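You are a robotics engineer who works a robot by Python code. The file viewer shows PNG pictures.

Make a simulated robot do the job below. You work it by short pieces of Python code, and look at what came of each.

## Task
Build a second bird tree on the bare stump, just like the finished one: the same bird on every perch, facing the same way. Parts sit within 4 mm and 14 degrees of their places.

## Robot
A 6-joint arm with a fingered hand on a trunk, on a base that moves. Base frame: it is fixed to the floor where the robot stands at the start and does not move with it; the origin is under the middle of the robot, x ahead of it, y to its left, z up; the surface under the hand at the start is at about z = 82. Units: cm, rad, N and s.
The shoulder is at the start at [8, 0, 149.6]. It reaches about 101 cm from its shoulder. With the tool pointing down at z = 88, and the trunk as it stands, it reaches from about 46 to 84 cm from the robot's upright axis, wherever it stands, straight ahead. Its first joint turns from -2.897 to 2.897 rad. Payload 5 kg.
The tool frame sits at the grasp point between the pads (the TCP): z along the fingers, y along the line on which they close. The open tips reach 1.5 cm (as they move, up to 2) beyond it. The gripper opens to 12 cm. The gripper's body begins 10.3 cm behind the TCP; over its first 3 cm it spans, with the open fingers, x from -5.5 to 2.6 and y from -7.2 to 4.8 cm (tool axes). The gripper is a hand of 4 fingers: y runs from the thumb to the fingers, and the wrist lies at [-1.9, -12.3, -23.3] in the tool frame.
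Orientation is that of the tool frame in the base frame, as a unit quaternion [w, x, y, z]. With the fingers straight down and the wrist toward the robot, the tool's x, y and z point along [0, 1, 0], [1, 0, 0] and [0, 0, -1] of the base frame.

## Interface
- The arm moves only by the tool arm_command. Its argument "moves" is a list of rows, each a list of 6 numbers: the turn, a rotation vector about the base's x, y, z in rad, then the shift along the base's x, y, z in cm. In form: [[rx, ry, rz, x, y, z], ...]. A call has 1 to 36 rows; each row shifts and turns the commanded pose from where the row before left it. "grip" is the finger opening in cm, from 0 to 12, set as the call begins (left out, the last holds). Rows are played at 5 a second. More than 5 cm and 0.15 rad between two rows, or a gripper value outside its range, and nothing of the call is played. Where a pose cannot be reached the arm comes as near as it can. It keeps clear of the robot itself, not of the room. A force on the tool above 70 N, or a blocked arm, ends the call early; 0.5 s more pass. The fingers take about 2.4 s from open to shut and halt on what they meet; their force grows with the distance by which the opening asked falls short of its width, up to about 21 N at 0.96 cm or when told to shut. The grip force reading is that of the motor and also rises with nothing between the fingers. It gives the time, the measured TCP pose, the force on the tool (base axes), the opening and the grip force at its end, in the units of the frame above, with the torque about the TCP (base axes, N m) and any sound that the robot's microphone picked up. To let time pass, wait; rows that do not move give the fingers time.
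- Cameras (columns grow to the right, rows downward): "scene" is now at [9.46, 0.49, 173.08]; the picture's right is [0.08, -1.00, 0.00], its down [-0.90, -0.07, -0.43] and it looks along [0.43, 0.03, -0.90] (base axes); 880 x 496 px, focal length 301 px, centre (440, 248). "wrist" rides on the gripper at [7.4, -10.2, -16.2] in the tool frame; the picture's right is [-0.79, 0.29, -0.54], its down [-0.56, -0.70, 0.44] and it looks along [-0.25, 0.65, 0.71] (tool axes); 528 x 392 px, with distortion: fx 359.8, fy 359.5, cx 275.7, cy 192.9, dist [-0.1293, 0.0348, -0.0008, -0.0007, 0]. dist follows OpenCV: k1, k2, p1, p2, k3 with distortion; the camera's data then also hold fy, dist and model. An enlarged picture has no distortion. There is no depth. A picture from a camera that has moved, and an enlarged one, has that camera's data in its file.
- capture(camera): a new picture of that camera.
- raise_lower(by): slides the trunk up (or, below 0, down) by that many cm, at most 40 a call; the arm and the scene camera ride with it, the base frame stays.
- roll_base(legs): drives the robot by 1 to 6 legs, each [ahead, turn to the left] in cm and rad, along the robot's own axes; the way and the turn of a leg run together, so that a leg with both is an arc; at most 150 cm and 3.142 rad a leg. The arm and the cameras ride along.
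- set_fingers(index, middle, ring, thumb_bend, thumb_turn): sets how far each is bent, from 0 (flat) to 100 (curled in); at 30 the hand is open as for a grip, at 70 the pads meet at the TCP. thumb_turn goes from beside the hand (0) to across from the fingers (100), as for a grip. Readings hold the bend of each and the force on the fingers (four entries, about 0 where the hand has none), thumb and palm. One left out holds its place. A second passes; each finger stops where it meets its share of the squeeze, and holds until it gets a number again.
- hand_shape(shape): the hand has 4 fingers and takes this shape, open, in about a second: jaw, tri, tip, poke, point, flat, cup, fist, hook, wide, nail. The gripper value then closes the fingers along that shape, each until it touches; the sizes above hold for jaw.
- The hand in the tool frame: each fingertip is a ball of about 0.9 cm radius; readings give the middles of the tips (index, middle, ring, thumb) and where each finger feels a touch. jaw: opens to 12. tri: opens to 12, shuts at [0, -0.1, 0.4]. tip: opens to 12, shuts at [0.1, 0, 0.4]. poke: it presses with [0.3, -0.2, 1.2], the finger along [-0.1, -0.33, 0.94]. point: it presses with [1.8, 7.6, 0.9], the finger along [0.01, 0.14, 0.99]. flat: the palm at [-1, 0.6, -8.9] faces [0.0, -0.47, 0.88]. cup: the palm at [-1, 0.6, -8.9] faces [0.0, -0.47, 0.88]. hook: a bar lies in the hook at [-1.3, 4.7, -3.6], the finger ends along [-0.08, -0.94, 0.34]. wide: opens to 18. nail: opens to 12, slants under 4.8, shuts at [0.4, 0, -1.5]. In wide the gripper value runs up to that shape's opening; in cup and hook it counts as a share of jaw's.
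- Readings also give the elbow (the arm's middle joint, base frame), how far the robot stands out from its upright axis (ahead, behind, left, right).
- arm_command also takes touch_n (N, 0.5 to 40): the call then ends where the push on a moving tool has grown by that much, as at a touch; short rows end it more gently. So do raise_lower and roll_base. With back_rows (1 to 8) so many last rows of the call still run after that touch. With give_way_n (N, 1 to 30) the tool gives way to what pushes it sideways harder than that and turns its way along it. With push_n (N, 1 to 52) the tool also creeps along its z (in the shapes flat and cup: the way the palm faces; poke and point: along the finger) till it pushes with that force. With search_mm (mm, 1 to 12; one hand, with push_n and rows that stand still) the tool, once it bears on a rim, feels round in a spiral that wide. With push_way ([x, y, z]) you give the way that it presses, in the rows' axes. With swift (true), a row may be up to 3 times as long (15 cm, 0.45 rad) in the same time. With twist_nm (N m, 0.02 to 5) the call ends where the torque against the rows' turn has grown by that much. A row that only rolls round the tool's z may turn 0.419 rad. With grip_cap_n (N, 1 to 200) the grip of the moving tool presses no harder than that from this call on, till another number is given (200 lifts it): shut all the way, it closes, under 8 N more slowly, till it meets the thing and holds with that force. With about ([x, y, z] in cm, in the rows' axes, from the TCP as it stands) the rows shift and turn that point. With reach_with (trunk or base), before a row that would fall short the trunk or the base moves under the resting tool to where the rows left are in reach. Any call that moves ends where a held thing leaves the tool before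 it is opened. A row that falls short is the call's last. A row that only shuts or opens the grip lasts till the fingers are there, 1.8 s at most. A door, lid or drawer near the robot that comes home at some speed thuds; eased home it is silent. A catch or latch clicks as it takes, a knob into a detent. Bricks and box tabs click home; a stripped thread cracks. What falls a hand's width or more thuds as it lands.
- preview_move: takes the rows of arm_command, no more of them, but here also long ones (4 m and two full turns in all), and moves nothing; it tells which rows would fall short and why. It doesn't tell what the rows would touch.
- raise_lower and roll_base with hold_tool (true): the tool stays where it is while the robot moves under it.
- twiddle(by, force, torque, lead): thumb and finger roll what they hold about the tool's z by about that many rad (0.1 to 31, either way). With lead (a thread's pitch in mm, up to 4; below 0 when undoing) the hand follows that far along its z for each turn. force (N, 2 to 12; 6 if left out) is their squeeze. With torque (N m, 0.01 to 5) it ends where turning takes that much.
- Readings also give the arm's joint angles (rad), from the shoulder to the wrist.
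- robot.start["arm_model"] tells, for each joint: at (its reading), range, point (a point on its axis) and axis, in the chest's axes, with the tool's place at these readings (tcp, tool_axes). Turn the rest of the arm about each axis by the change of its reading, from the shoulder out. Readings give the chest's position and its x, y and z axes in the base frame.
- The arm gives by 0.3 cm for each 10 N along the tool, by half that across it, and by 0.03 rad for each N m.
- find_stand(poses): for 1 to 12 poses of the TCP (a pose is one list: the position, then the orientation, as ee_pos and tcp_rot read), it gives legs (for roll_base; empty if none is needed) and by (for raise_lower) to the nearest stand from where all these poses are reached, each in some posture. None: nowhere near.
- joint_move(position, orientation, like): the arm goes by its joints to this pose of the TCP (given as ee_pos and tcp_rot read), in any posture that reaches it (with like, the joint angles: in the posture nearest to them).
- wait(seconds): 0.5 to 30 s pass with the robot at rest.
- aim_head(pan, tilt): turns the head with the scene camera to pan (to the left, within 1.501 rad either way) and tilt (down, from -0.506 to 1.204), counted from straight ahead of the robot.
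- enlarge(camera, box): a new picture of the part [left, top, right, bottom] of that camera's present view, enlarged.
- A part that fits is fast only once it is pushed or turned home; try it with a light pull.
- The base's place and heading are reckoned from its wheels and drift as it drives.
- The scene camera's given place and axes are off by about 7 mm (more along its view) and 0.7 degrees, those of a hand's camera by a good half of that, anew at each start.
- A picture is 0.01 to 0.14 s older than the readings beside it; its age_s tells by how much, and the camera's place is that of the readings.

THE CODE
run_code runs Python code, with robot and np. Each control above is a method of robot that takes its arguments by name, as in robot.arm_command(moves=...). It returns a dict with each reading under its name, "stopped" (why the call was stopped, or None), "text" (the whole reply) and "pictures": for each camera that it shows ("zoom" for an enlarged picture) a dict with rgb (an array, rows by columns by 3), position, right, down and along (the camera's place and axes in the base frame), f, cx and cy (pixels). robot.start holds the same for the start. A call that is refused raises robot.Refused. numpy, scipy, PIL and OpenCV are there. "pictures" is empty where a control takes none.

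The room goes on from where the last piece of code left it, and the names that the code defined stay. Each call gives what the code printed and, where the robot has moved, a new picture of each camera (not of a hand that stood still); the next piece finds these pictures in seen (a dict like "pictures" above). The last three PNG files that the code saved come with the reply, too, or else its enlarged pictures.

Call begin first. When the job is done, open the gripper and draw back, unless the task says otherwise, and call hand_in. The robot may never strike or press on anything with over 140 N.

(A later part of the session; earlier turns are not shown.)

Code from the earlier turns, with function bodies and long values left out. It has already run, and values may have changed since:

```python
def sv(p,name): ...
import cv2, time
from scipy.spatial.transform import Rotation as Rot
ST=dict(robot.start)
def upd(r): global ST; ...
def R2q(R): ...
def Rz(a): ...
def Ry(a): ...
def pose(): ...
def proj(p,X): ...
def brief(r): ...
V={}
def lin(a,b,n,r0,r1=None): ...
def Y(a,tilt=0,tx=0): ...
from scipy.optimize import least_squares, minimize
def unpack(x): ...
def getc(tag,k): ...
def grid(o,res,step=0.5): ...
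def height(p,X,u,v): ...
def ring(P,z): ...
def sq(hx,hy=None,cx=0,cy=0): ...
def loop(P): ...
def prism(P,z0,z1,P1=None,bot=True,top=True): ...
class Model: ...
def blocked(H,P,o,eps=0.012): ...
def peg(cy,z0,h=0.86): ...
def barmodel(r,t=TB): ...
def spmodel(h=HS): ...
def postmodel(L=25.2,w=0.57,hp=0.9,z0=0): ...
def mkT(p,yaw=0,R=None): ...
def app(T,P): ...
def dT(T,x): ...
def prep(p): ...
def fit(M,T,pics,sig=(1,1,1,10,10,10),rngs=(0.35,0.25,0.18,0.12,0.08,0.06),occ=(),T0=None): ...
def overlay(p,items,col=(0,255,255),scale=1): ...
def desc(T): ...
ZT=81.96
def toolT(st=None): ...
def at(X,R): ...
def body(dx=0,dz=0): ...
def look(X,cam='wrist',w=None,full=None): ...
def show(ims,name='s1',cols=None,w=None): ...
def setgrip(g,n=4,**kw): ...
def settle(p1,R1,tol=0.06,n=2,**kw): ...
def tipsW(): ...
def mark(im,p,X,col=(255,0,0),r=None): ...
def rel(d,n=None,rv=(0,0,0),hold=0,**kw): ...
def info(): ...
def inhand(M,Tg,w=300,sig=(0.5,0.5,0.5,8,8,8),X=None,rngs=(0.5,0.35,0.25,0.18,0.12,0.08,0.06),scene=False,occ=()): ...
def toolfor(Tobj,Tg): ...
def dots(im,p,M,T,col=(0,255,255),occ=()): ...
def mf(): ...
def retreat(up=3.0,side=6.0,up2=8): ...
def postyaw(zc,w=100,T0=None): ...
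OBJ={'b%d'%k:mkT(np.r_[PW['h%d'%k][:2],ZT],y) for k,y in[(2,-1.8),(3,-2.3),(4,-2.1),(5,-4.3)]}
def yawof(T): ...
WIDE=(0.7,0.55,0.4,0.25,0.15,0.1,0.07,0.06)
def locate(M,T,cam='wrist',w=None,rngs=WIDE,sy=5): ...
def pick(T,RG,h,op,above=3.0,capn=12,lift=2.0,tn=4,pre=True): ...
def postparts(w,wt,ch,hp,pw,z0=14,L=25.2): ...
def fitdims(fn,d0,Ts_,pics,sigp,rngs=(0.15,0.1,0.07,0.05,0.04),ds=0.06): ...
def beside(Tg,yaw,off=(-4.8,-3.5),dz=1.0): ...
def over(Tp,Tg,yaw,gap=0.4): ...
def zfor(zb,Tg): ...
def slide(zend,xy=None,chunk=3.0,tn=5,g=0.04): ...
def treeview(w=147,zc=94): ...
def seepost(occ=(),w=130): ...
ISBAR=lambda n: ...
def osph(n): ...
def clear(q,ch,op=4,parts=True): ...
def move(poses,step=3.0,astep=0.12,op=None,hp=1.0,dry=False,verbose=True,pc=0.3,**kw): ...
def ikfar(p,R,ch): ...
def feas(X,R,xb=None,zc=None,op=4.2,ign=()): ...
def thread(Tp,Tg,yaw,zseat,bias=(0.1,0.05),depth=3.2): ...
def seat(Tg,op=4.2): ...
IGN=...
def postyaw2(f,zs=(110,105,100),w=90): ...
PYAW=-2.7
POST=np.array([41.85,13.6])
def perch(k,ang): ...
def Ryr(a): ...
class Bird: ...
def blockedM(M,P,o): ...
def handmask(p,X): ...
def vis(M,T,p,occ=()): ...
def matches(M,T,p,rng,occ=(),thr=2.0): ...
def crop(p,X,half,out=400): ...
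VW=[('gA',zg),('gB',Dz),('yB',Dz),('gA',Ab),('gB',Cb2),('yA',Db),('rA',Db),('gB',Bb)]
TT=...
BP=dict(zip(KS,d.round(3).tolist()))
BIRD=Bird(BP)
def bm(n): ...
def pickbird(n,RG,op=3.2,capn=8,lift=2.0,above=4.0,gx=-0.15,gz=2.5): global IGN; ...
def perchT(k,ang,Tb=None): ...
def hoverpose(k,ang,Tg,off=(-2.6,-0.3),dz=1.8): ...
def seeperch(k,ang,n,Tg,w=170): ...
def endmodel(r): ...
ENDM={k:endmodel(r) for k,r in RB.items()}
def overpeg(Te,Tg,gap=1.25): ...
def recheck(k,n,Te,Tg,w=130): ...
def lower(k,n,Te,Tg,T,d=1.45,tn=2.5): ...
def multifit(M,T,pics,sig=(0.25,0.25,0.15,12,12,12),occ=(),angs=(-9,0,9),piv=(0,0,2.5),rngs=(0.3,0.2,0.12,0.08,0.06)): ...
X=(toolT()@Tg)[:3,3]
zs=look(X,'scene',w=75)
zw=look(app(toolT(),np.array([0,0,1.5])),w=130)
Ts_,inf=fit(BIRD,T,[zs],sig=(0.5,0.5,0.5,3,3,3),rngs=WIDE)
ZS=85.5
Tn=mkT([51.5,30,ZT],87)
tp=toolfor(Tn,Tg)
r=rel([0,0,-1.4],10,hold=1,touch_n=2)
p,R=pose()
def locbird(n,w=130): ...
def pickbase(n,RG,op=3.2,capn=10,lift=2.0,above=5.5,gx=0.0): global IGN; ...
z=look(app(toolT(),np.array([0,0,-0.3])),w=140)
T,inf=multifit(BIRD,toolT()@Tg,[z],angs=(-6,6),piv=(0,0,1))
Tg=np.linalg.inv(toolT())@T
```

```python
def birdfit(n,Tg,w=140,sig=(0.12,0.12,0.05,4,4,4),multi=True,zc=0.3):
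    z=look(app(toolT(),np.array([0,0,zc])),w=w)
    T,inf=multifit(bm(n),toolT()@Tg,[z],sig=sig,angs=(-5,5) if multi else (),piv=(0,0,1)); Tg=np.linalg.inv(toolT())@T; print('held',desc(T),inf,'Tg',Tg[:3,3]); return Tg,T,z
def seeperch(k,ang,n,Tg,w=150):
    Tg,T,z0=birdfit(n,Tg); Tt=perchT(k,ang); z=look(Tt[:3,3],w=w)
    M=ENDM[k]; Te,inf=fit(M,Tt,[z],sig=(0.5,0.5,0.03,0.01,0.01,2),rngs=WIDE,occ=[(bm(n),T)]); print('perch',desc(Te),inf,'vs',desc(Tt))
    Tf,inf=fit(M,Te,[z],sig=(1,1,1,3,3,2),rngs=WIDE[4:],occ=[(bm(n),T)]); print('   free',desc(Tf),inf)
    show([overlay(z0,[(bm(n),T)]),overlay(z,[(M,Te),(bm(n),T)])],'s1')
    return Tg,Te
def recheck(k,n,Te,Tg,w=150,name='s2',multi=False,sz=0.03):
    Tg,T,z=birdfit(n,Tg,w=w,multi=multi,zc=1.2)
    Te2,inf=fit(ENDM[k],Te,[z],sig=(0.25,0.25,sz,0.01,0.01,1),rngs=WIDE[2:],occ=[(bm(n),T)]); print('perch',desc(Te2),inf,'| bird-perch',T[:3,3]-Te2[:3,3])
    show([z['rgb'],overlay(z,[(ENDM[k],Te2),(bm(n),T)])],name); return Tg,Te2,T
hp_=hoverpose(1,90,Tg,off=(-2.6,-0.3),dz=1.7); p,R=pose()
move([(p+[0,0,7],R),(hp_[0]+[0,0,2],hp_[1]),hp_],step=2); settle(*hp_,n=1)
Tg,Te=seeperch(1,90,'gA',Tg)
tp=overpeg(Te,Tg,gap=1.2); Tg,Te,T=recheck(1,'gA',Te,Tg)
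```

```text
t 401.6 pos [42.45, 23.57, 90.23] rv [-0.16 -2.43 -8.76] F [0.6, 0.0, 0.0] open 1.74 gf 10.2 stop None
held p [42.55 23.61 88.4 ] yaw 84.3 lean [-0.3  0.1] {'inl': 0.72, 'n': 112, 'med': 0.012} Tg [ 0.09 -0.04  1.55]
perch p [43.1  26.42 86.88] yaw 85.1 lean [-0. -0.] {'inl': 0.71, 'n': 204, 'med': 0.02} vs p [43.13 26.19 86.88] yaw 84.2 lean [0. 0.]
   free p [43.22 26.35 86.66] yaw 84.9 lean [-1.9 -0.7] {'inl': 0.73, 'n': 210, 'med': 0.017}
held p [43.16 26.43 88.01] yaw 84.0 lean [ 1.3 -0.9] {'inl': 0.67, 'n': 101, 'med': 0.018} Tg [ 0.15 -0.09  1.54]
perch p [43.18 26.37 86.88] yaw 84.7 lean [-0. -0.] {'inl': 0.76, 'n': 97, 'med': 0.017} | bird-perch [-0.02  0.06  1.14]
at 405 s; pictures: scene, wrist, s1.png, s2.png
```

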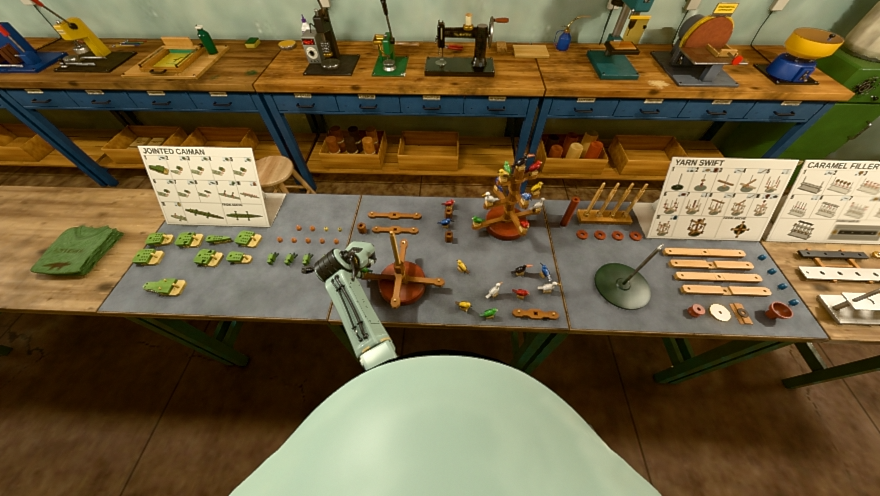

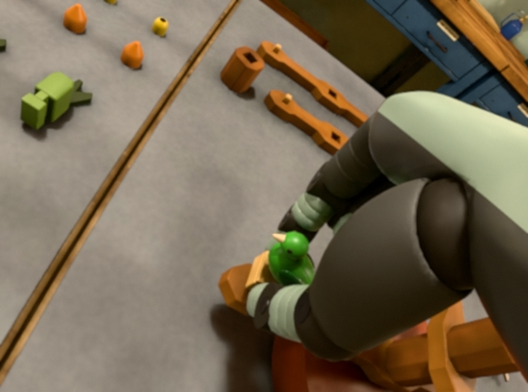

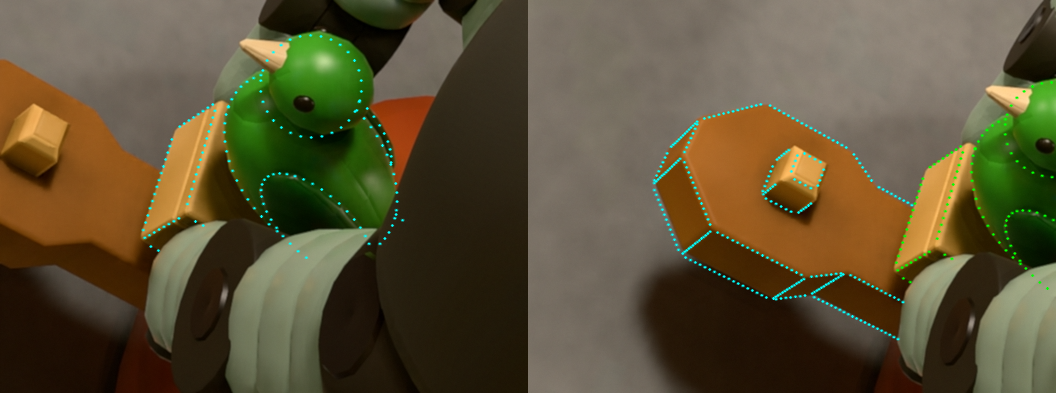

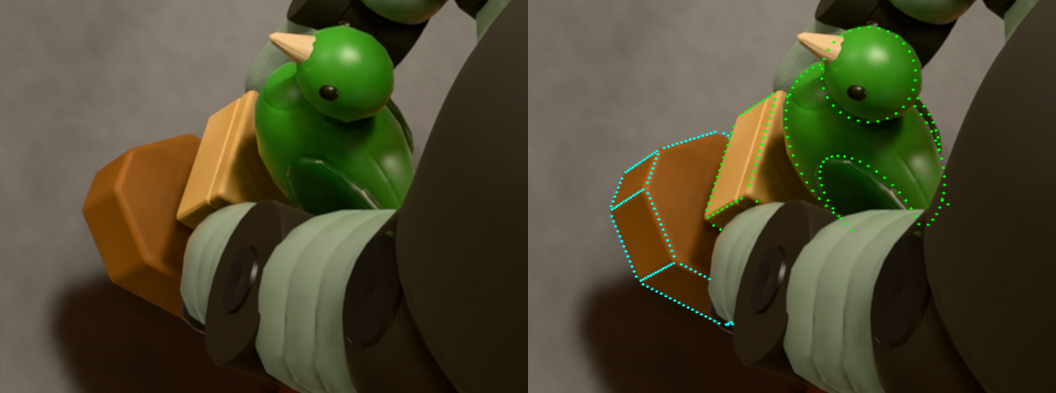

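```python
z=look(app(T,np.array([0.6,0,1.6])),w=90)
show([cv2.resize(z['rgb'],None,fx=1.25,fy=1.25,interpolation=cv2.INTER_CUBIC),overlay(z,[(BIRD,T)],scale=1.25)],'s1')
```

```text
at 405 s; pictures: s1.png
```

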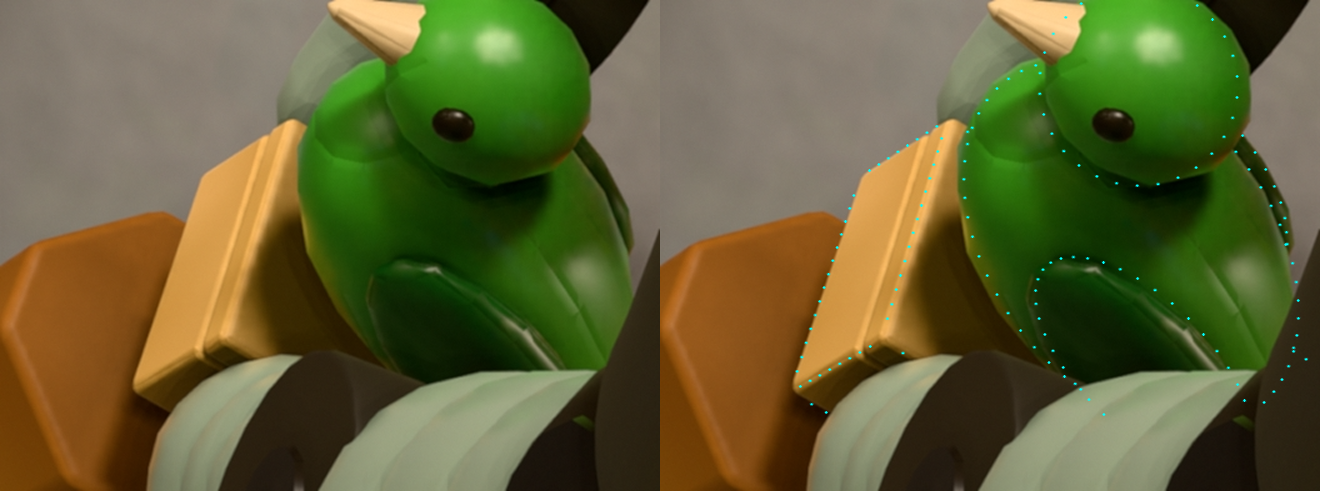

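```python
class Bird2(Bird):
    def __init__(s,d):
        Bird.__init__(s,d); g=type('G',(),d)
        s.E+=[(a,b,1,14) for a,b in loop(ring(sq(g.hx,g.hy),g.gz))]
        s.L[1]=(np.array([g.ex,0,g.ez]),np.diag([g.ea,g.eb,g.er]),36); s.update(np.array([0,-20,20.]))
zc1=look(app(T,np.array([0.3,0,2.0])),w=115)
B2=dict(BP,gz=0.98,ea=0.72,eb=0.65,hz=1.32); KS=list(B2); d=np.array([B2[k] for k in KS]); d0=d.copy()
pics=[p for n,p in VW[:3]]+[VW[6][1],zs,zc1,zw]; T3=[t.copy() for t in TT[:3]]+[TT[6].copy(),Ts_.copy(),T.copy(),Ts_.copy()]; free=[0,0,0,0,1,1,1]
T3[6]=fit(BIRD,Ts_,[zw],sig=(0.3,0.3,0.3,3,3,3),rngs=WIDE[3:])[0]; T30=[t.copy() for t in T3]
for rng in(0.14,0.12,0.1,0.08,0.06,0.05):
    M=Bird2(dict(zip(KS,d))); ms=[matches(M,T_,p,rng) for T_,p in zip(T3,pics)]; nd=len(d)
    def f(x):
        M=Bird2(dict(zip(KS,d+x[:nd]))); o=[];pr=[]
        for i,(m,p) in enumerate(zip(ms,pics)):
            T_=dT(T3[i],x[nd+6*i:nd+6*i+6]); M.update(app(np.linalg.inv(T_),np.array(p['position'])))
            o.append(np.sum((proj(p,app(T_,M.P[m[6]]))-m[1])*m[2],1)/m[3]/0.025)
            pr.append(np.r_[T_[:3,3]-T30[i][:3,3],Rot.from_matrix(T_[:3,:3]@T30[i][:3,:3].T).as_rotvec()]/([.1,.1,.1,.1,.1,.1] if free[i] else [.2,.2,.08,.003,.003,.1]))
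        o=np.concatenate(o); return np.r_[np.sign(o)*np.sqrt(np.log1p(o**2)),(d+x[:nd]-d0)/0.1,np.concatenate(pr)]
    x=least_squares(f,np.zeros(nd+6*len(pics)),x_scale=0.01,max_nfev=8).x
    d=d+x[:nd]; T3=[dT(T_,x[nd+6*i:nd+6*i+6]) for i,T_ in enumerate(T3)]
B2=dict(zip(KS,d.round(3).tolist())); print(B2); M=Bird2(B2); ims=[]
for p,T_ in zip(pics,T3):
    T_,inf=fit(M,T_,[p],sig=(0.05,0.05,0.05,2,2,2),rngs=WIDE[5:]); print(desc(T_),inf); ims.append(overlay(crop(p,app(T_,np.array([0,0,2.2])),3.2,440),[(M,T_)]))
show([ims[i] for i in(0,1,2,4,5,6)],'s1',3)
```

```text
{'hx': 1.085, 'hy': 0.984, 'hz': 1.345, 'bx': -0.088, 'bz': 2.501, 'ba': 1.907, 'bb': 0.949, 'bc': 1.083, 'bp': 0.525, 'wx': -0.395, 'wy': 0.845, 'wz': 2.527, 'wa': 1.368, 'wb': 0.207, 'wc': 0.619, 'wp': 0.492, 'ex': 1.099, 'ez': 4.256, 'er': 0.664, 'tx': -3.382, 'tz': 1.441, 'tp': 0.252, 'tw': 0.421, 'gz': 1.016, 'ea': 0.712, 'eb': 0.62}
p [40.52 -5.96 81.93] yaw 25.3 lean [-0.   0.2] {'inl': 0.9, 'n': 220, 'med': 0.01}
p [ 30.58 -15.27  81.94] yaw -83.8 lean [0.1 0.1] {'inl': 0.92, 'n': 244, 'med': 0.008}
p [33.4  -7.32 81.84] yaw -117.5 lean [-0.2  0.2] {'inl': 0.85, 'n': 234, 'med': 0.01}
p [ 37.75 -26.57  81.82] yaw -122.7 lean [-0.2  0. ] {'inl': 0.65, 'n': 174, 'med': 0.019}
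p [ 45.31   5.98 135.59] yaw 101.1 lean [ 18.4 -43.2] {'inl': 0.86, 'n': 222, 'med': 0.009}
p [43.07 26.49 88.16] yaw 84.1 lean [ 0.2 -0.1] {'inl': 0.85, 'n': 144, 'med': 0.009}
p [ 45.37   5.9  135.6 ] yaw 99.9 lean [ 18.3 -43.3] {'inl': 0.83, 'n': 130, 'med': 0.008}
at 405 s; pictures: s1.png
```

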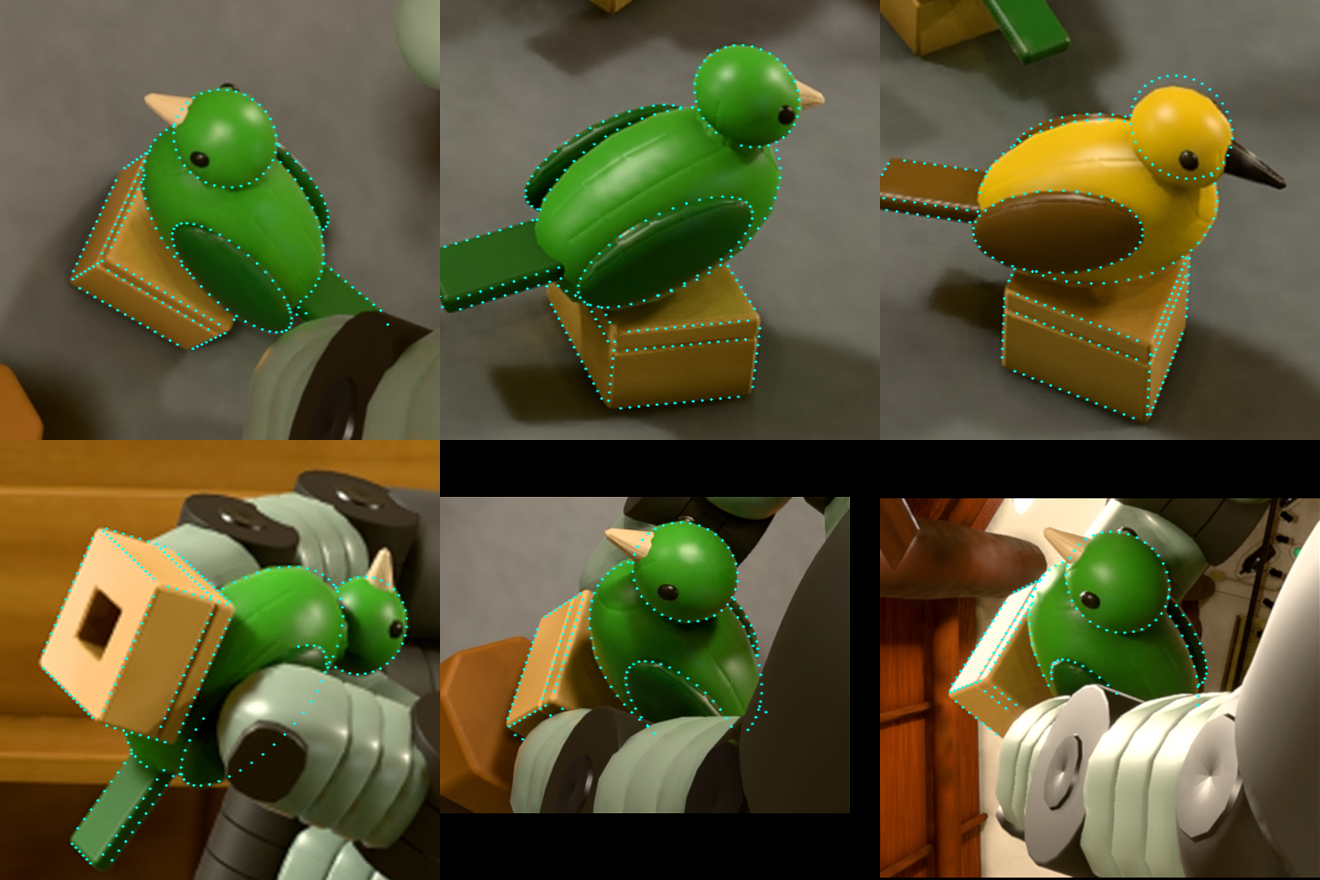

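```python
BMOD={'g':Bird2(B2)}
def bm(n): return BMOD.get(n) or BMOD.get(n[0]) or Bird2(dict(B2,ez=5.05 if n[0]=='w' else 4.05))
def down(d,tn=2.0,step=0.08):
    z0=ST['ee_pos'][2]; r=rel([0,0,-d],int(np.ceil(d/step)),hold=2,touch_n=tn); brief(r); print('  went',round(z0-ST['ee_pos'][2],2),mf()); return r
rel([0.02,-0.05,0],1)
r=down(0.8); info()
Tg,Te2,T=recheck(1,'gA',Te,Tg)
```

```text
t 407.9 pos [43.28, 26.22, 88.97] rv [-0.08 -1.38 -8.35] F [-0.6, -0.4, 0.2] open 1.64 gf 10.5 stop None
  went 0.59 [-0.11  0.08 -0.12]
  tips [[0.23, 1.65, 0.52], [0.1, -1.79, 0.31]] ff [8.6, 0.1, 0.0, 0.0, 8.7, 0.1] {'touch': [[0.12, 1.03, 0.48], None, None, [0.13, -0.99, 0.25]]}
held p [43.14 26.57 87.39] yaw 84.0 lean [-0.2  0. ] {'inl': 0.83, 'n': 142, 'med': 0.008} Tg [ 0.33 -0.22  1.57]
perch p [43.22 26.5  86.88] yaw 84.7 lean [-0.  0.] {'inl': 0.77, 'n': 90, 'med': 0.013} | bird-perch [-0.07  0.07  0.52]
at 408 s; pictures: scene, wrist, s2.png
```

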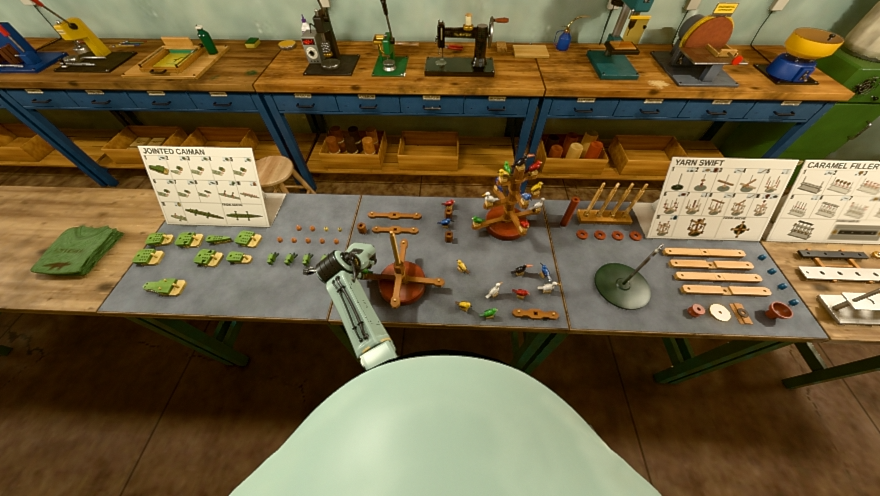

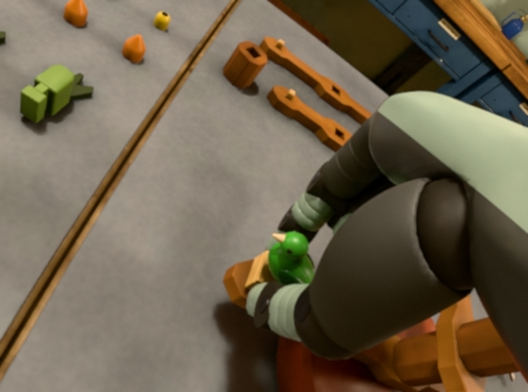

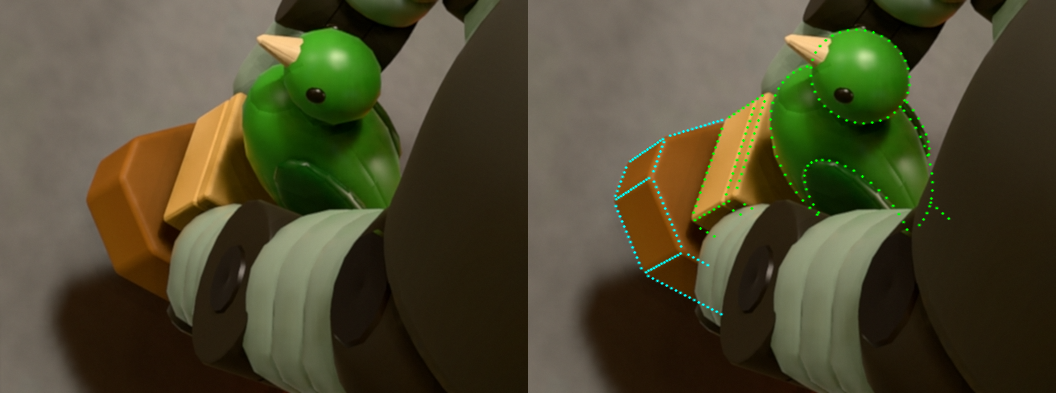

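```python
def rawT(p): return mkT(p['position'],R=np.stack([p['right'],p['down'],p['along']],1))
Cs=[np.linalg.inv(toolT(V['w%d'%i]['st']))@rawT(V['w%d'%i]) for i in range(8)]
print(np.array([c[:3,3] for c in Cs]).std(0))
TC=mkT(np.median([c[:3,3] for c in Cs],0),R=Rot.from_matrix([c[:3,:3] for c in Cs]).mean().as_matrix())
def cap(cam='wrist',name=None):
    global ST
    p=robot.capture(camera=cam)['pictures'][cam]
    if cam=='wrist':
        T=rawT(p)@np.linalg.inv(TC); d=T[:3,3]-ST['ee_pos']
        if np.linalg.norm(d)>0.08: print('   (reading moved',d,')')
        ST=dict(ST,ee_pos=T[:3,3].round(3).tolist(),tcp_rot=R2q(T[:3,:3]))
    p['st']=ST
    if name: V[name]=p; sv(p,name+'.png')
    return p
cap(); Tg=np.linalg.inv(toolT())@T; print(Tg[:3,3])
r=down(0.75); info()
Tg,Te2,T=recheck(1,'gA',Te,Tg)
```

```text
[0.09 0.08 0.08]
   (reading moved [-0.04  0.21  0.01] )
[ 0.13 -0.16  1.59]
t 410.2 pos [43.35, 26.36, 88.47] rv [-0.08 -1.38 -8.35] F [0.3, -0.4, 0.7] open 1.64 gf 9.6 stop stopped in row 9: the force on the tool changed by as much as was asked; the commanded pose now lies on the row's line, as far along as the tool got
  went 0.51 [ 0.3 -0.4  0.7]
  tips [[0.23, 1.65, 0.52], [0.1, -1.79, 0.31]] ff [8.8, 0.0, 0.0, 0.1, 8.7, 0.0] {'touch': [[0.25, 1.0, 0.52], None, None, [0.02, -0.97, 0.3]]}
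   (reading moved [-0.09 -0.09  0.14] )
held p [43.15 26.38 87.03] yaw 84.0 lean [0.5 0.4] {'inl': 0.86, 'n': 143, 'med': 0.009} Tg [ 0.1  -0.16  1.58]
perch p [43.26 26.29 86.88] yaw 84.7 lean [-0.  0.] {'inl': 0.73, 'n': 76, 'med': 0.016} | bird-perch [-0.1   0.09  0.15]
at 410 s; pictures: scene, wrist, s2.png
```

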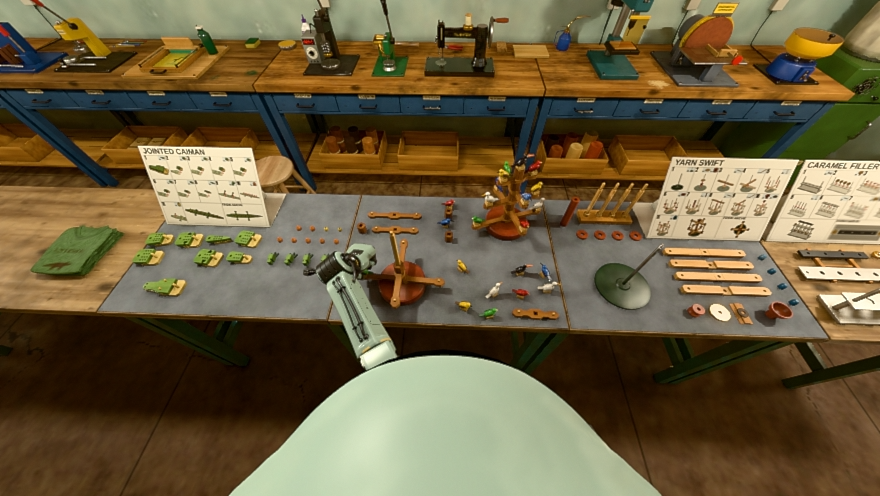

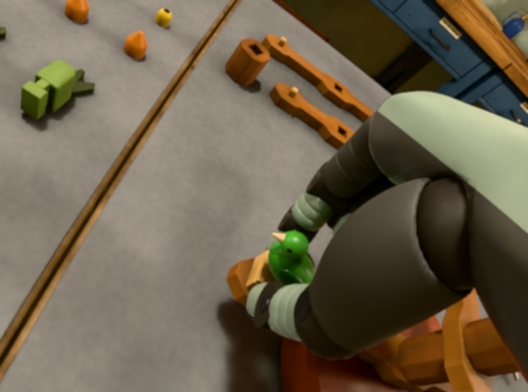

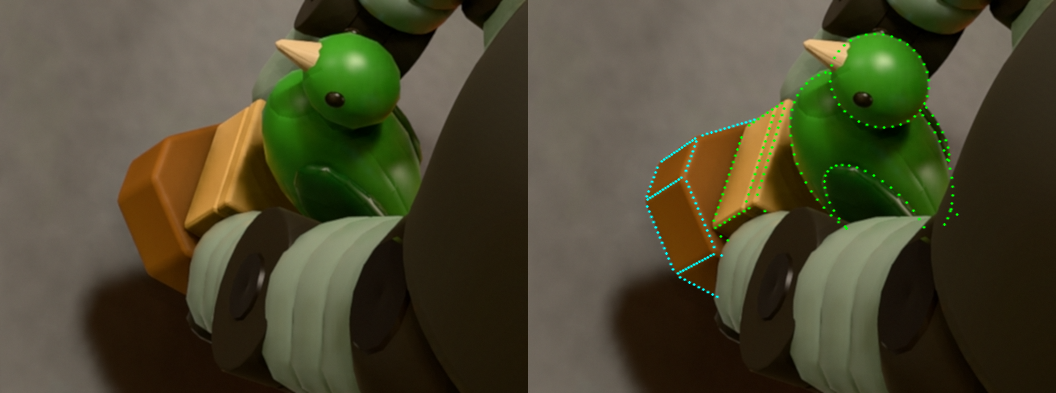

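```python
rel([0,0,0.08],1)
r=rel([-0.72,0.05,0],8,rv=(0,0,np.radians(3.2)),hold=1,touch_n=3); brief(r)
r=down(0.25); setgrip(3.3,6)
p,R=pose(); r=rel([0,0,5.5],8); brief(r)
OBJ['b1']=mkT(np.r_[POST,ZS],-2.7); OBJ['gA']=perchT(1,90); IGN=set()
def verify(n,k,ang,off=(-1.0,-2.0,1.0)):
    p,R=pose(); ex=R[:,0].copy();ex[2]=0;ex/=np.linalg.norm(ex); ey=np.cross(ex,[0,0,1])
    move((p+ex*off[0]+ey*off[1]+[0,0,off[2]],R),step=1.5,verbose=False); rel([0,0,0],1)
    Tt=perchT(k,ang); z=look(Tt[:3,3]+[0,0,1.5],w=130)
    Te,inf=fit(ENDM[k],Tt,[z],sig=(0.5,0.5,0.03,0.01,0.01,2),rngs=WIDE,occ=[(bm(n),Tt)]); print('perch',desc(Te),inf)
    T,inf=fit(bm(n),Te,[z],sig=(0.3,0.3,0.02,4,4,6),rngs=WIDE[2:]); print('bird ',desc(T),inf,'| bird-perch',T[:3,3]-Te[:3,3])
    show([z['rgb'],overlay(z,[(ENDM[k],Te),(bm(n),T)])],'s2')
verify('gA',1,90)
```

```text
t 412.5 pos [42.53, 26.41, 88.46] rv [-0.41 -1.38 -5.11] F [0.8, 0.1, 0.3] open 1.67 gf 10.1 stop None
t 414.0 pos [42.54, 26.42, 88.41] rv [-0.32 -1.46 -5.11] F [-0.2, 0.2, 2.3] open 1.67 gf 10.3 stop stopped in row 5: the force on the tool changed by as much as was asked; the commanded pose now lies on the row's line, as far along as the tool got
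  went 0.05 [-0.2  0.2  2.3]
t 418.2 pos [42.63, 26.32, 93.99] rv [-0.24 -1.54 -5.11] F [-0.2, -0.1, 0.7] open 3.18 gf 0.0 stop None
perch p [42.57 26.41 86.88] yaw 87.4 lean [0. 0.] {'inl': 0.64, 'n': 141, 'med': 0.02}
bird  p [42.5  26.41 86.88] yaw 87.2 lean [-0.   0.1] {'inl': 0.88, 'n': 233, 'med': 0.009} | bird-perch [-0.07 -0.01 -0.  ]
at 419 s; pictures: scene, wrist, s2.png
```

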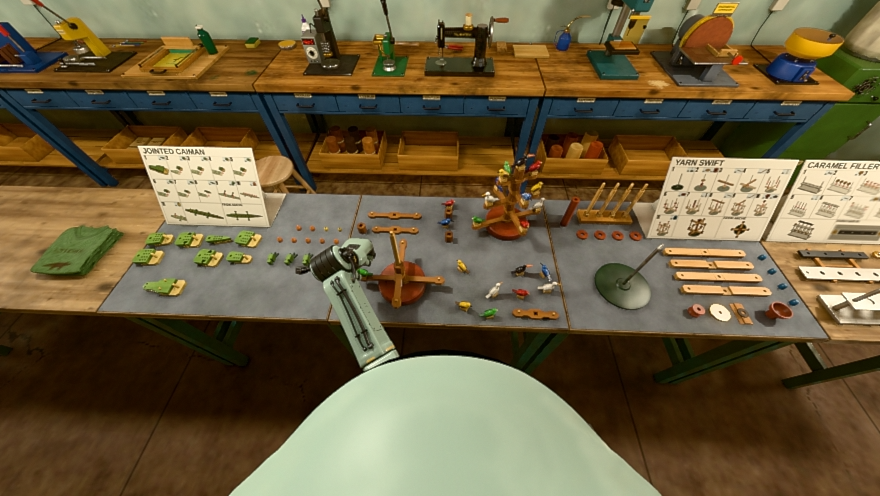

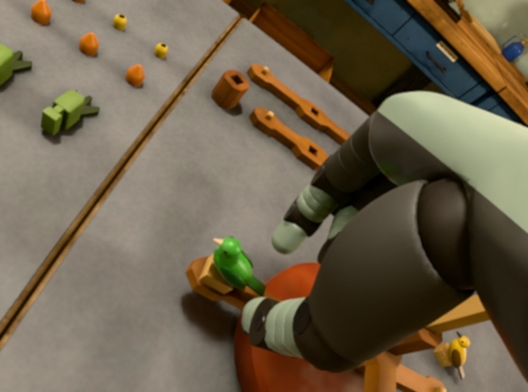

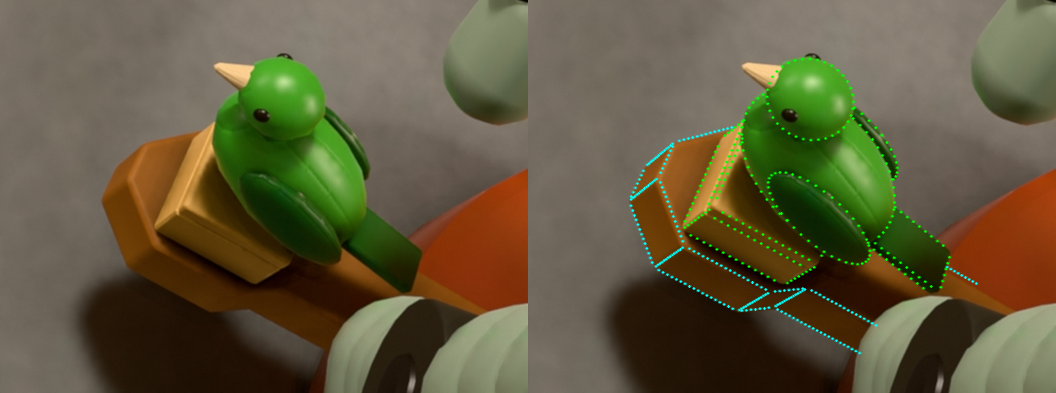

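```python
p,R=pose()
Rv=Ry(-25)@Y(10,90)
move([(p+[0,1,12],R),([46,27,119],Y(-5)),([48,10,121],Y(5,40)),([47,8,126],Rv)],step=3,astep=0.12); rel([0,0,0],1)
cap(); zs=look(app(toolT(),np.array([-1,0,-4.])),'scene',w=110); print(ST['fingertips'],ST['bend'])
im=zs['rgb'].copy()
for zz in range(-8,2):
    a,b=proj(zs,app(toolT(),np.array([[-1.15,-3,zz],[-1.15,5,zz]])))
    cv2.line(im,tuple(map(int,a)),tuple(map(int,b)),(0,255,255),1,cv2.LINE_AA); cv2.putText(im,str(zz),tuple(map(int,b)),0,0.45,(255,255,0),1)
a,b=proj(zs,app(toolT(),np.array([[-1.15,0,-8],[-1.15,0,1]]))); cv2.line(im,tuple(map(int,a)),tuple(map(int,b)),(255,0,255),1,cv2.LINE_AA)
show([mark(im,zs,app(toolT(),np.array(ST['fingertips'])),r=0.9)],'s1'); print(toolT()[:3,:3].T@(np.array(zs['position'])-toolT()[:3,3]))
```

```text
t 424.7 pos [47.0, 8.12, 125.95] rv [ 85.9  -12.17  26.95] F [-0.9, -0.3, 0.6] open 3.18 gf 0.0 stop None
   (reading moved [ 0.03 -0.1   0.03] )
[[0.15, 2.49, 0.52], [-1.05, -0.41, -5.61], [-3.31, -0.91, -6.61], [0.01, -2.63, 0.26]] [58.0, 93.0, 95.0, 59.0, 100.0]
[ 67.77 -31.22  -2.93]
at 425 s; pictures: scene, wrist, s1.png
```

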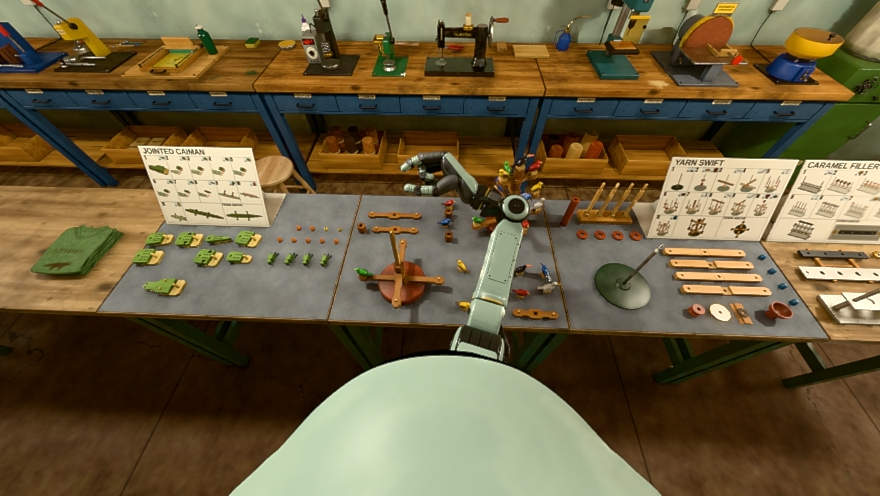

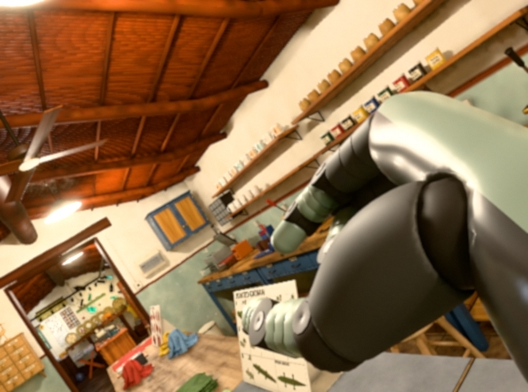

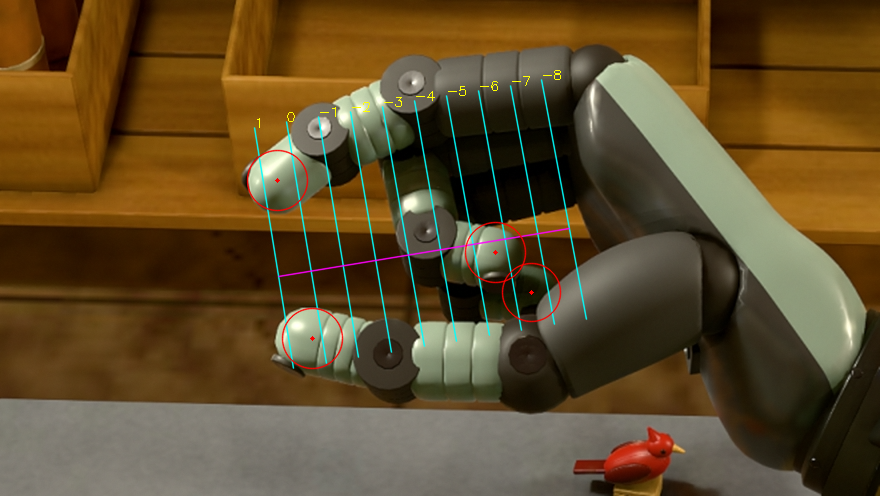

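```python
for kw in[dict(middle=0,ring=100),dict(index=70,thumb_bend=70),dict(index=63,thumb_bend=63),dict(index=58,thumb_bend=58)]:
    r=upd(robot.set_fingers(**kw)); r=upd(robot.wait(seconds=1.0)); print(kw,r['bend'],r['fingertips'],r['opening'],r['finger forces'],r['shape'])
r=rel([0,0,0.5],2); print(r['bend'],r['fingertips'])
cap(); zs=look(app(toolT(),np.array([-1,2,-4.])),'scene',w=130)
im=zs['rgb'].copy()
for zz in range(-8,2):
    a,b=proj(zs,app(toolT(),np.array([[-3.4,-3,zz],[-3.4,3,zz]])))
    cv2.line(im,tuple(map(int,a)),tuple(map(int,b)),(0,255,255),1,cv2.LINE_AA); cv2.putText(im,str(zz),tuple(map(int,b)),0,0.45,(255,255,0),1)
show([mark(im,zs,app(toolT(),np.array(ST['fingertips'])),r=0.9)],'s1')
```

```text
{'middle': 0, 'ring': 100} [58.0, 83.0, 100.0, 59.0, 100.0] [[0.15, 2.49, 0.52], [-1.34, 0.39, -3.69], [-3.33, -1.18, -7.46], [0.01, -2.63, 0.26]] 3.61 [0.1, 0.0, 0.0, 0.0, 0.0, 0.0] fingers
{'index': 70, 'thumb_bend': 70} [70.0, 68.0, 100.0, 69.0, 100.0] [[0.74, 0.89, 0.5], [-1.33, 2.94, -1.63], [-3.33, -1.18, -7.46], [0.05, -1.0, 0.3]] 0.54 [0.0, 0.0, 0.0, 0.1, 0.0, 0.0] fingers
{'index': 63, 'thumb_bend': 63} [63.0, 33.0, 100.0, 63.0, 100.0] [[0.69, 1.88, 0.47], [-1.42, 6.83, -0.91], [-3.33, -1.18, -7.46], [-0.02, -2.08, 0.38]] 2.54 [0.0, 0.0, 0.0, 0.1, 0.0, 0.0] fingers
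{'index': 58, 'thumb_bend': 58} [57.0, 22.0, 100.0, 50.0, 100.0] [[0.76, 2.9, 0.43], [-1.47, 8.57, -0.94], [-3.33, -1.18, -7.46], [-0.02, -3.08, 0.39]] 4.42 [0.0, 0.0, 0.1, 0.0, 0.0, 0.1] fingers
[57.0, 21.0, 100.0, 49.0, 100.0] [[0.76, 2.9, 0.43], [-1.4, 8.94, -0.94], [-3.33, -1.18, -7.46], [-0.02, -3.08, 0.39]]
   (reading moved [ 0.05 -0.06 -0.1 ] )
at 435 s; pictures: scene, wrist, s1.png
```

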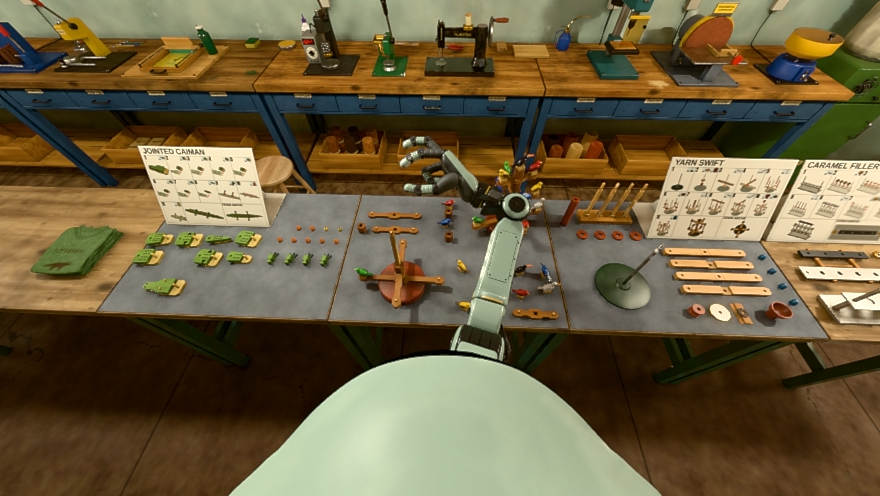

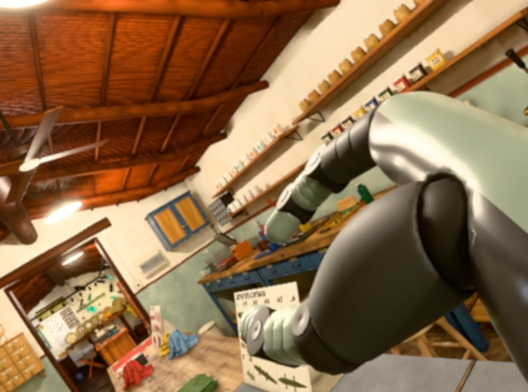

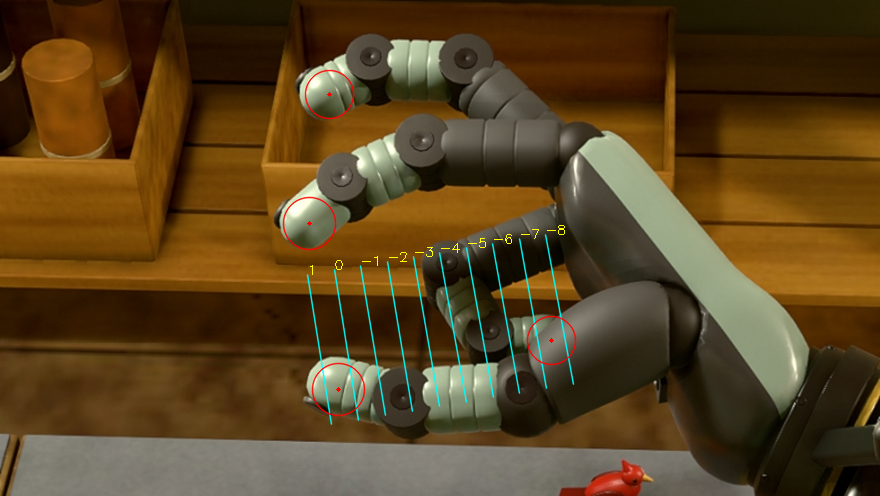

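```python
upd(robot.hand_shape(shape='tip')); r=setgrip(3.2,10); upd(robot.wait(seconds=1.0)); print(ST['bend'],ST['fingertips'])
CURL=np.array(lin([-1.15,3.3,-3.3],[-1.15,0.3,-3.6],4,0.95,0.92)+lin([-1.15,0.3,-3.6],[-1.1,-0.4,-5.6],3,0.9)+lin([-3.4,2.7,-4.0],[-3.4,-0.1,-4.6],4,0.95,0.92)+lin([-1.15,3.3,-3.3],[-1.2,3.5,-9],4,1.0)+lin([-3.4,2.7,-4.0],[-3.5,3.5,-9],4,1.0))
def hand_sph(op=4):
    h=op/2+0.92
    S=lin([-1.9,-12.3,-23.3],[-1.7,-4,-14],5,4.5,4.3)+lin([-1.7,-4,-14],[-1.6,1.5,-12],4,4.3,4.3)+[np.array([7.4,-10.5,-17,2.8])]
    S+=lin([0.7,4,-9.5],[0.3,h+2.3,-4],4,1.3,1.05)+lin([0.3,h+2.3,-4],[0.1,h+1.4,-1.1],3,1.0)+lin([0.1,h+1.4,-1.1],[0,h,0.45],3,0.95,0.9)
    S+=lin([0,-4,-11],[0,-h-1.5,-6.5],4,2.2,1.7)+lin([0,-h-1.6,-5.9],[0,-h-0.9,-1.9],4,1.3,1.15)+lin([0,-h-0.9,-1.9],[0,-h,0.3],3,1.15,1.0)
    return np.vstack([S,CURL])
def birdsph(n):
    hz=dict(w=5.05,g=4.26).get(n[0],4.1); bl=dict(w=3.3,k=4.1,b=3.3).get(n[0],2.4)
    S=[[0.45,0,2.8,1.02],[-0.1,0,2.5,1.08],[-0.9,0,2.1,0.95],[1.1,0,hz,0.72],[1,0,3.7,0.6],[-2.3,0,1.7,0.45],[-3.1,0,1.45,0.45]]+lin([1.9,0,hz-0.1],[bl-0.1,0,hz-0.2],4,0.28,0.12)+([[0.9,0,4.9,0.3],[0.7,0,5.35,0.12]] if n[0]=='r' else [])
    return np.array(S,float)
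def gripclear(n,sg,tilt,gx,gz):
    R=Y(-90*sg,tilt); p,_=at([gx,0,gz],R); C=CURL[:,:3]@R.T+p; S=birdsph(n)
    return round(float((np.linalg.norm(C[:,None]-S[None,:,:3],axis=2)-CURL[:,None,3]-S[None,:,3]).min()),2)
for n in 'wrkyg':
    print(n,'body -x',[gripclear(n,-1,t,-0.35,2.55) for t in(0,-10,-15,-20)],'base -x',[gripclear(n,-1,t,0,1.12) for t in(0,-15,-25,-35)],'base +x',[gripclear(n,1,t,0,1.12) for t in(20,0,-15,-25)])
for tl in(-15,-20):
    print(tl,feas(app(OBJ['wB'],np.array([-0.35,0,2.55])),Y(-6,tl),None,None,3.0,['wB']),'|',feas(perch(1,-90)+[0,0.35,2.55],Y(PYAW,tl),None,None,3.0))
print('bA',feas(app(OBJ['bA'],np.array([0,0,1.12])),Y(-62,0),None,None,3.2,['bA']))
for xb,zc in[(-19.8,150),(-19.8,144),(-12,156),(-12,150)]: print('b2far',xb,zc,[feas(perch(2,0)+[0,0,1.2],Y(PYAW-90,tl),xb,zc,3.2) for tl in(0,-10)])
```

```text
[58.0, 93.0, 95.0, 60.0, 100.0] [[0.09, 2.5, 0.48], [-1.21, -0.46, -5.55], [-3.33, -0.78, -6.58], [-0.02, -2.58, 0.36]]
w body -x [-0.08, 0.31, 0.54, 0.78] base -x [-1.33, -0.55, 0.14, 0.73] base +x [0.99, 0.63, -0.4, -1.07]
r body -x [0.2, 0.46, 0.66, 0.89] base -x [-0.77, -0.34, 0.35, 0.86] base +x [0.99, 0.84, -0.21, -0.71]
k body -x [0.85, 1.16, 1.33, 1.5] base -x [-0.58, -0.05, 0.46, 0.86] base +x [0.99, 0.84, 0.05, -0.39]
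y body -x [0.85, 1.16, 1.33, 1.5] base -x [-0.58, -0.05, 0.46, 0.86] base +x [0.99, 0.84, 0.05, -0.39]
g body -x [0.69, 1.01, 1.19, 1.37] base -x [-0.73, -0.16, 0.38, 0.86] base +x [0.99, 0.79, -0.05, -0.53]
-15 mg 1.12 j2 0.31 @bA 0.6 | mg 0.82 j2 0.09 @b1 1.8
-20 mg 1.17 j2 0.28 @bA 0.6 | mg 0.81 j2 0.10 @b1 1.8
bA mg 0.82 j2 0.54 @k 2.0 @wB 1.9
b2far -19.8 150 ['no', 'no']
b2far -19.8 144 ['mg 0.21 j2 0.90 arm_post 2.9 @b2 1.1', 'no']
b2far -12 156 ['mg 0.29 j2 0.66 @b2 1.1', 'no']
b2far -12 150 ['mg 0.12 j2 0.62 arm_post 1.7 @b2 1.1', 'mg 0.11 j2 0.77 arm_post 2.1 @b2 1.1']
at 441 s; pictures: scene, wrist
```

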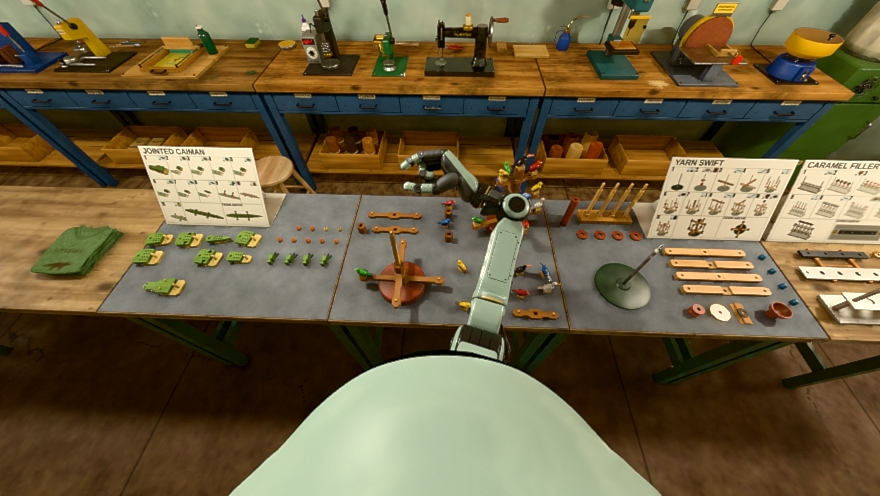

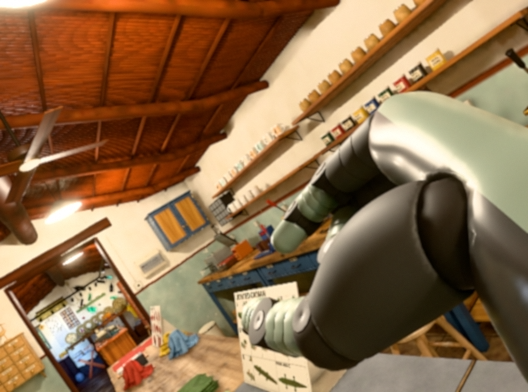

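```python
def fitbird(n,pics,T0,keys=('ex','ez','ea','eb','er','wy','wz','bz','tz'),sp=0.12):
    B=dict(bm(n).d); d=np.array([B[k] for k in keys]); d0=d.copy(); T=T0.copy(); nd=len(d)
    for rng in(0.25,0.18,0.12,0.08,0.06):
        M=Bird2(dict(B,**dict(zip(keys,d)))); ms=[matches(M,T,p,rng) for p in pics]
        def f(x):
            M=Bird2(dict(B,**dict(zip(keys,d+x[:nd])))); T_=dT(T,[x[nd],x[nd+1],0,0,0,x[nd+2]]); o=[]
            for m,p in zip(ms,pics):
                M.update(app(np.linalg.inv(T_),np.array(p['position']))); o.append(np.sum((proj(p,app(T_,M.P[m[6]]))-m[1])*m[2],1)/m[3]/0.025)
            o=np.concatenate(o); return np.r_[np.sign(o)*np.sqrt(np.log1p(o**2)),(d+x[:nd]-d0)/np.array([sp if k=='ez' else 0.03 for k in keys])]
        x=least_squares(f,np.zeros(nd+3),x_scale=0.01,max_nfev=8).x; d=d+x[:nd]; T=dT(T,[x[nd],x[nd+1],0,0,0,x[nd+2]])
    BMOD[n]=Bird2(dict(B,**dict(zip(keys,d)))); print(dict(zip(keys,d.round(2).tolist()))); return T
def locbird(n,w=130):
    z=look(OBJ[n][:3,3]+[0,0,2.2],w=w); best=None
    for dy in(0,-6,6):
        T0=OBJ[n].copy(); T0[:3,:3]=Rz(dy)@T0[:3,:3]
        T,inf=fit(bm(n),T0,[z],sig=(0.6,0.6,0.01,0.01,0.01,8),rngs=WIDE)
        if best is None or inf['inl']>best[1]['inl']: best=(T,inf)
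    T=fitbird(n,[z],best[0]); T,inf=fit(bm(n),T,[z],sig=(0.6,0.6,0.01,0.01,0.01,8),rngs=WIDE[5:])
    print(n,desc(T),inf); OBJ[n]=T; show([z['rgb'],overlay(z,[(bm(n),T)])],'s1')
def hoverbird(n,RG,h=8.0,off=(-1.2,-1.2)):
    ex=RG[:,0].copy();ex[2]=0;ex/=np.linalg.norm(ex); ey=np.cross(ex,[0,0,1])
    return at(OBJ[n][:3,3]+ex*off[0]+ey*off[1]+[0,0,h],RG)
RG=Y(-6,-15); hb=hoverbird('wB',RG,8.5,(-0.5,-1.2))
move([([46,2,121],Y(5,40)),([42,-14,112],Y(-5,0)),(hb[0]+[0,2,8],RG),hb],step=3); rel([0,0,0],1)
locbird('wB')
```

```text
t 446.9 pos [38.56, -36.23, 90.82] rv [-14.72   0.89  -5.86] F [-0.6, -0.7, 0.5] open 3.1 gf 0.0 stop None
   (reading moved [-0.09  0.13  0.25] )
{'ex': 1.12, 'ez': 5.25, 'ea': 0.73, 'eb': 0.64, 'er': 0.66, 'wy': 0.87, 'wz': 2.52, 'bz': 2.52, 'tz': 1.42}
wB p [ 39.56 -35.91  81.96] yaw -96.7 lean [0. 0.] {'inl': 0.85, 'n': 214, 'med': 0.011}
at 447 s; pictures: scene, wrist, s1.png
```

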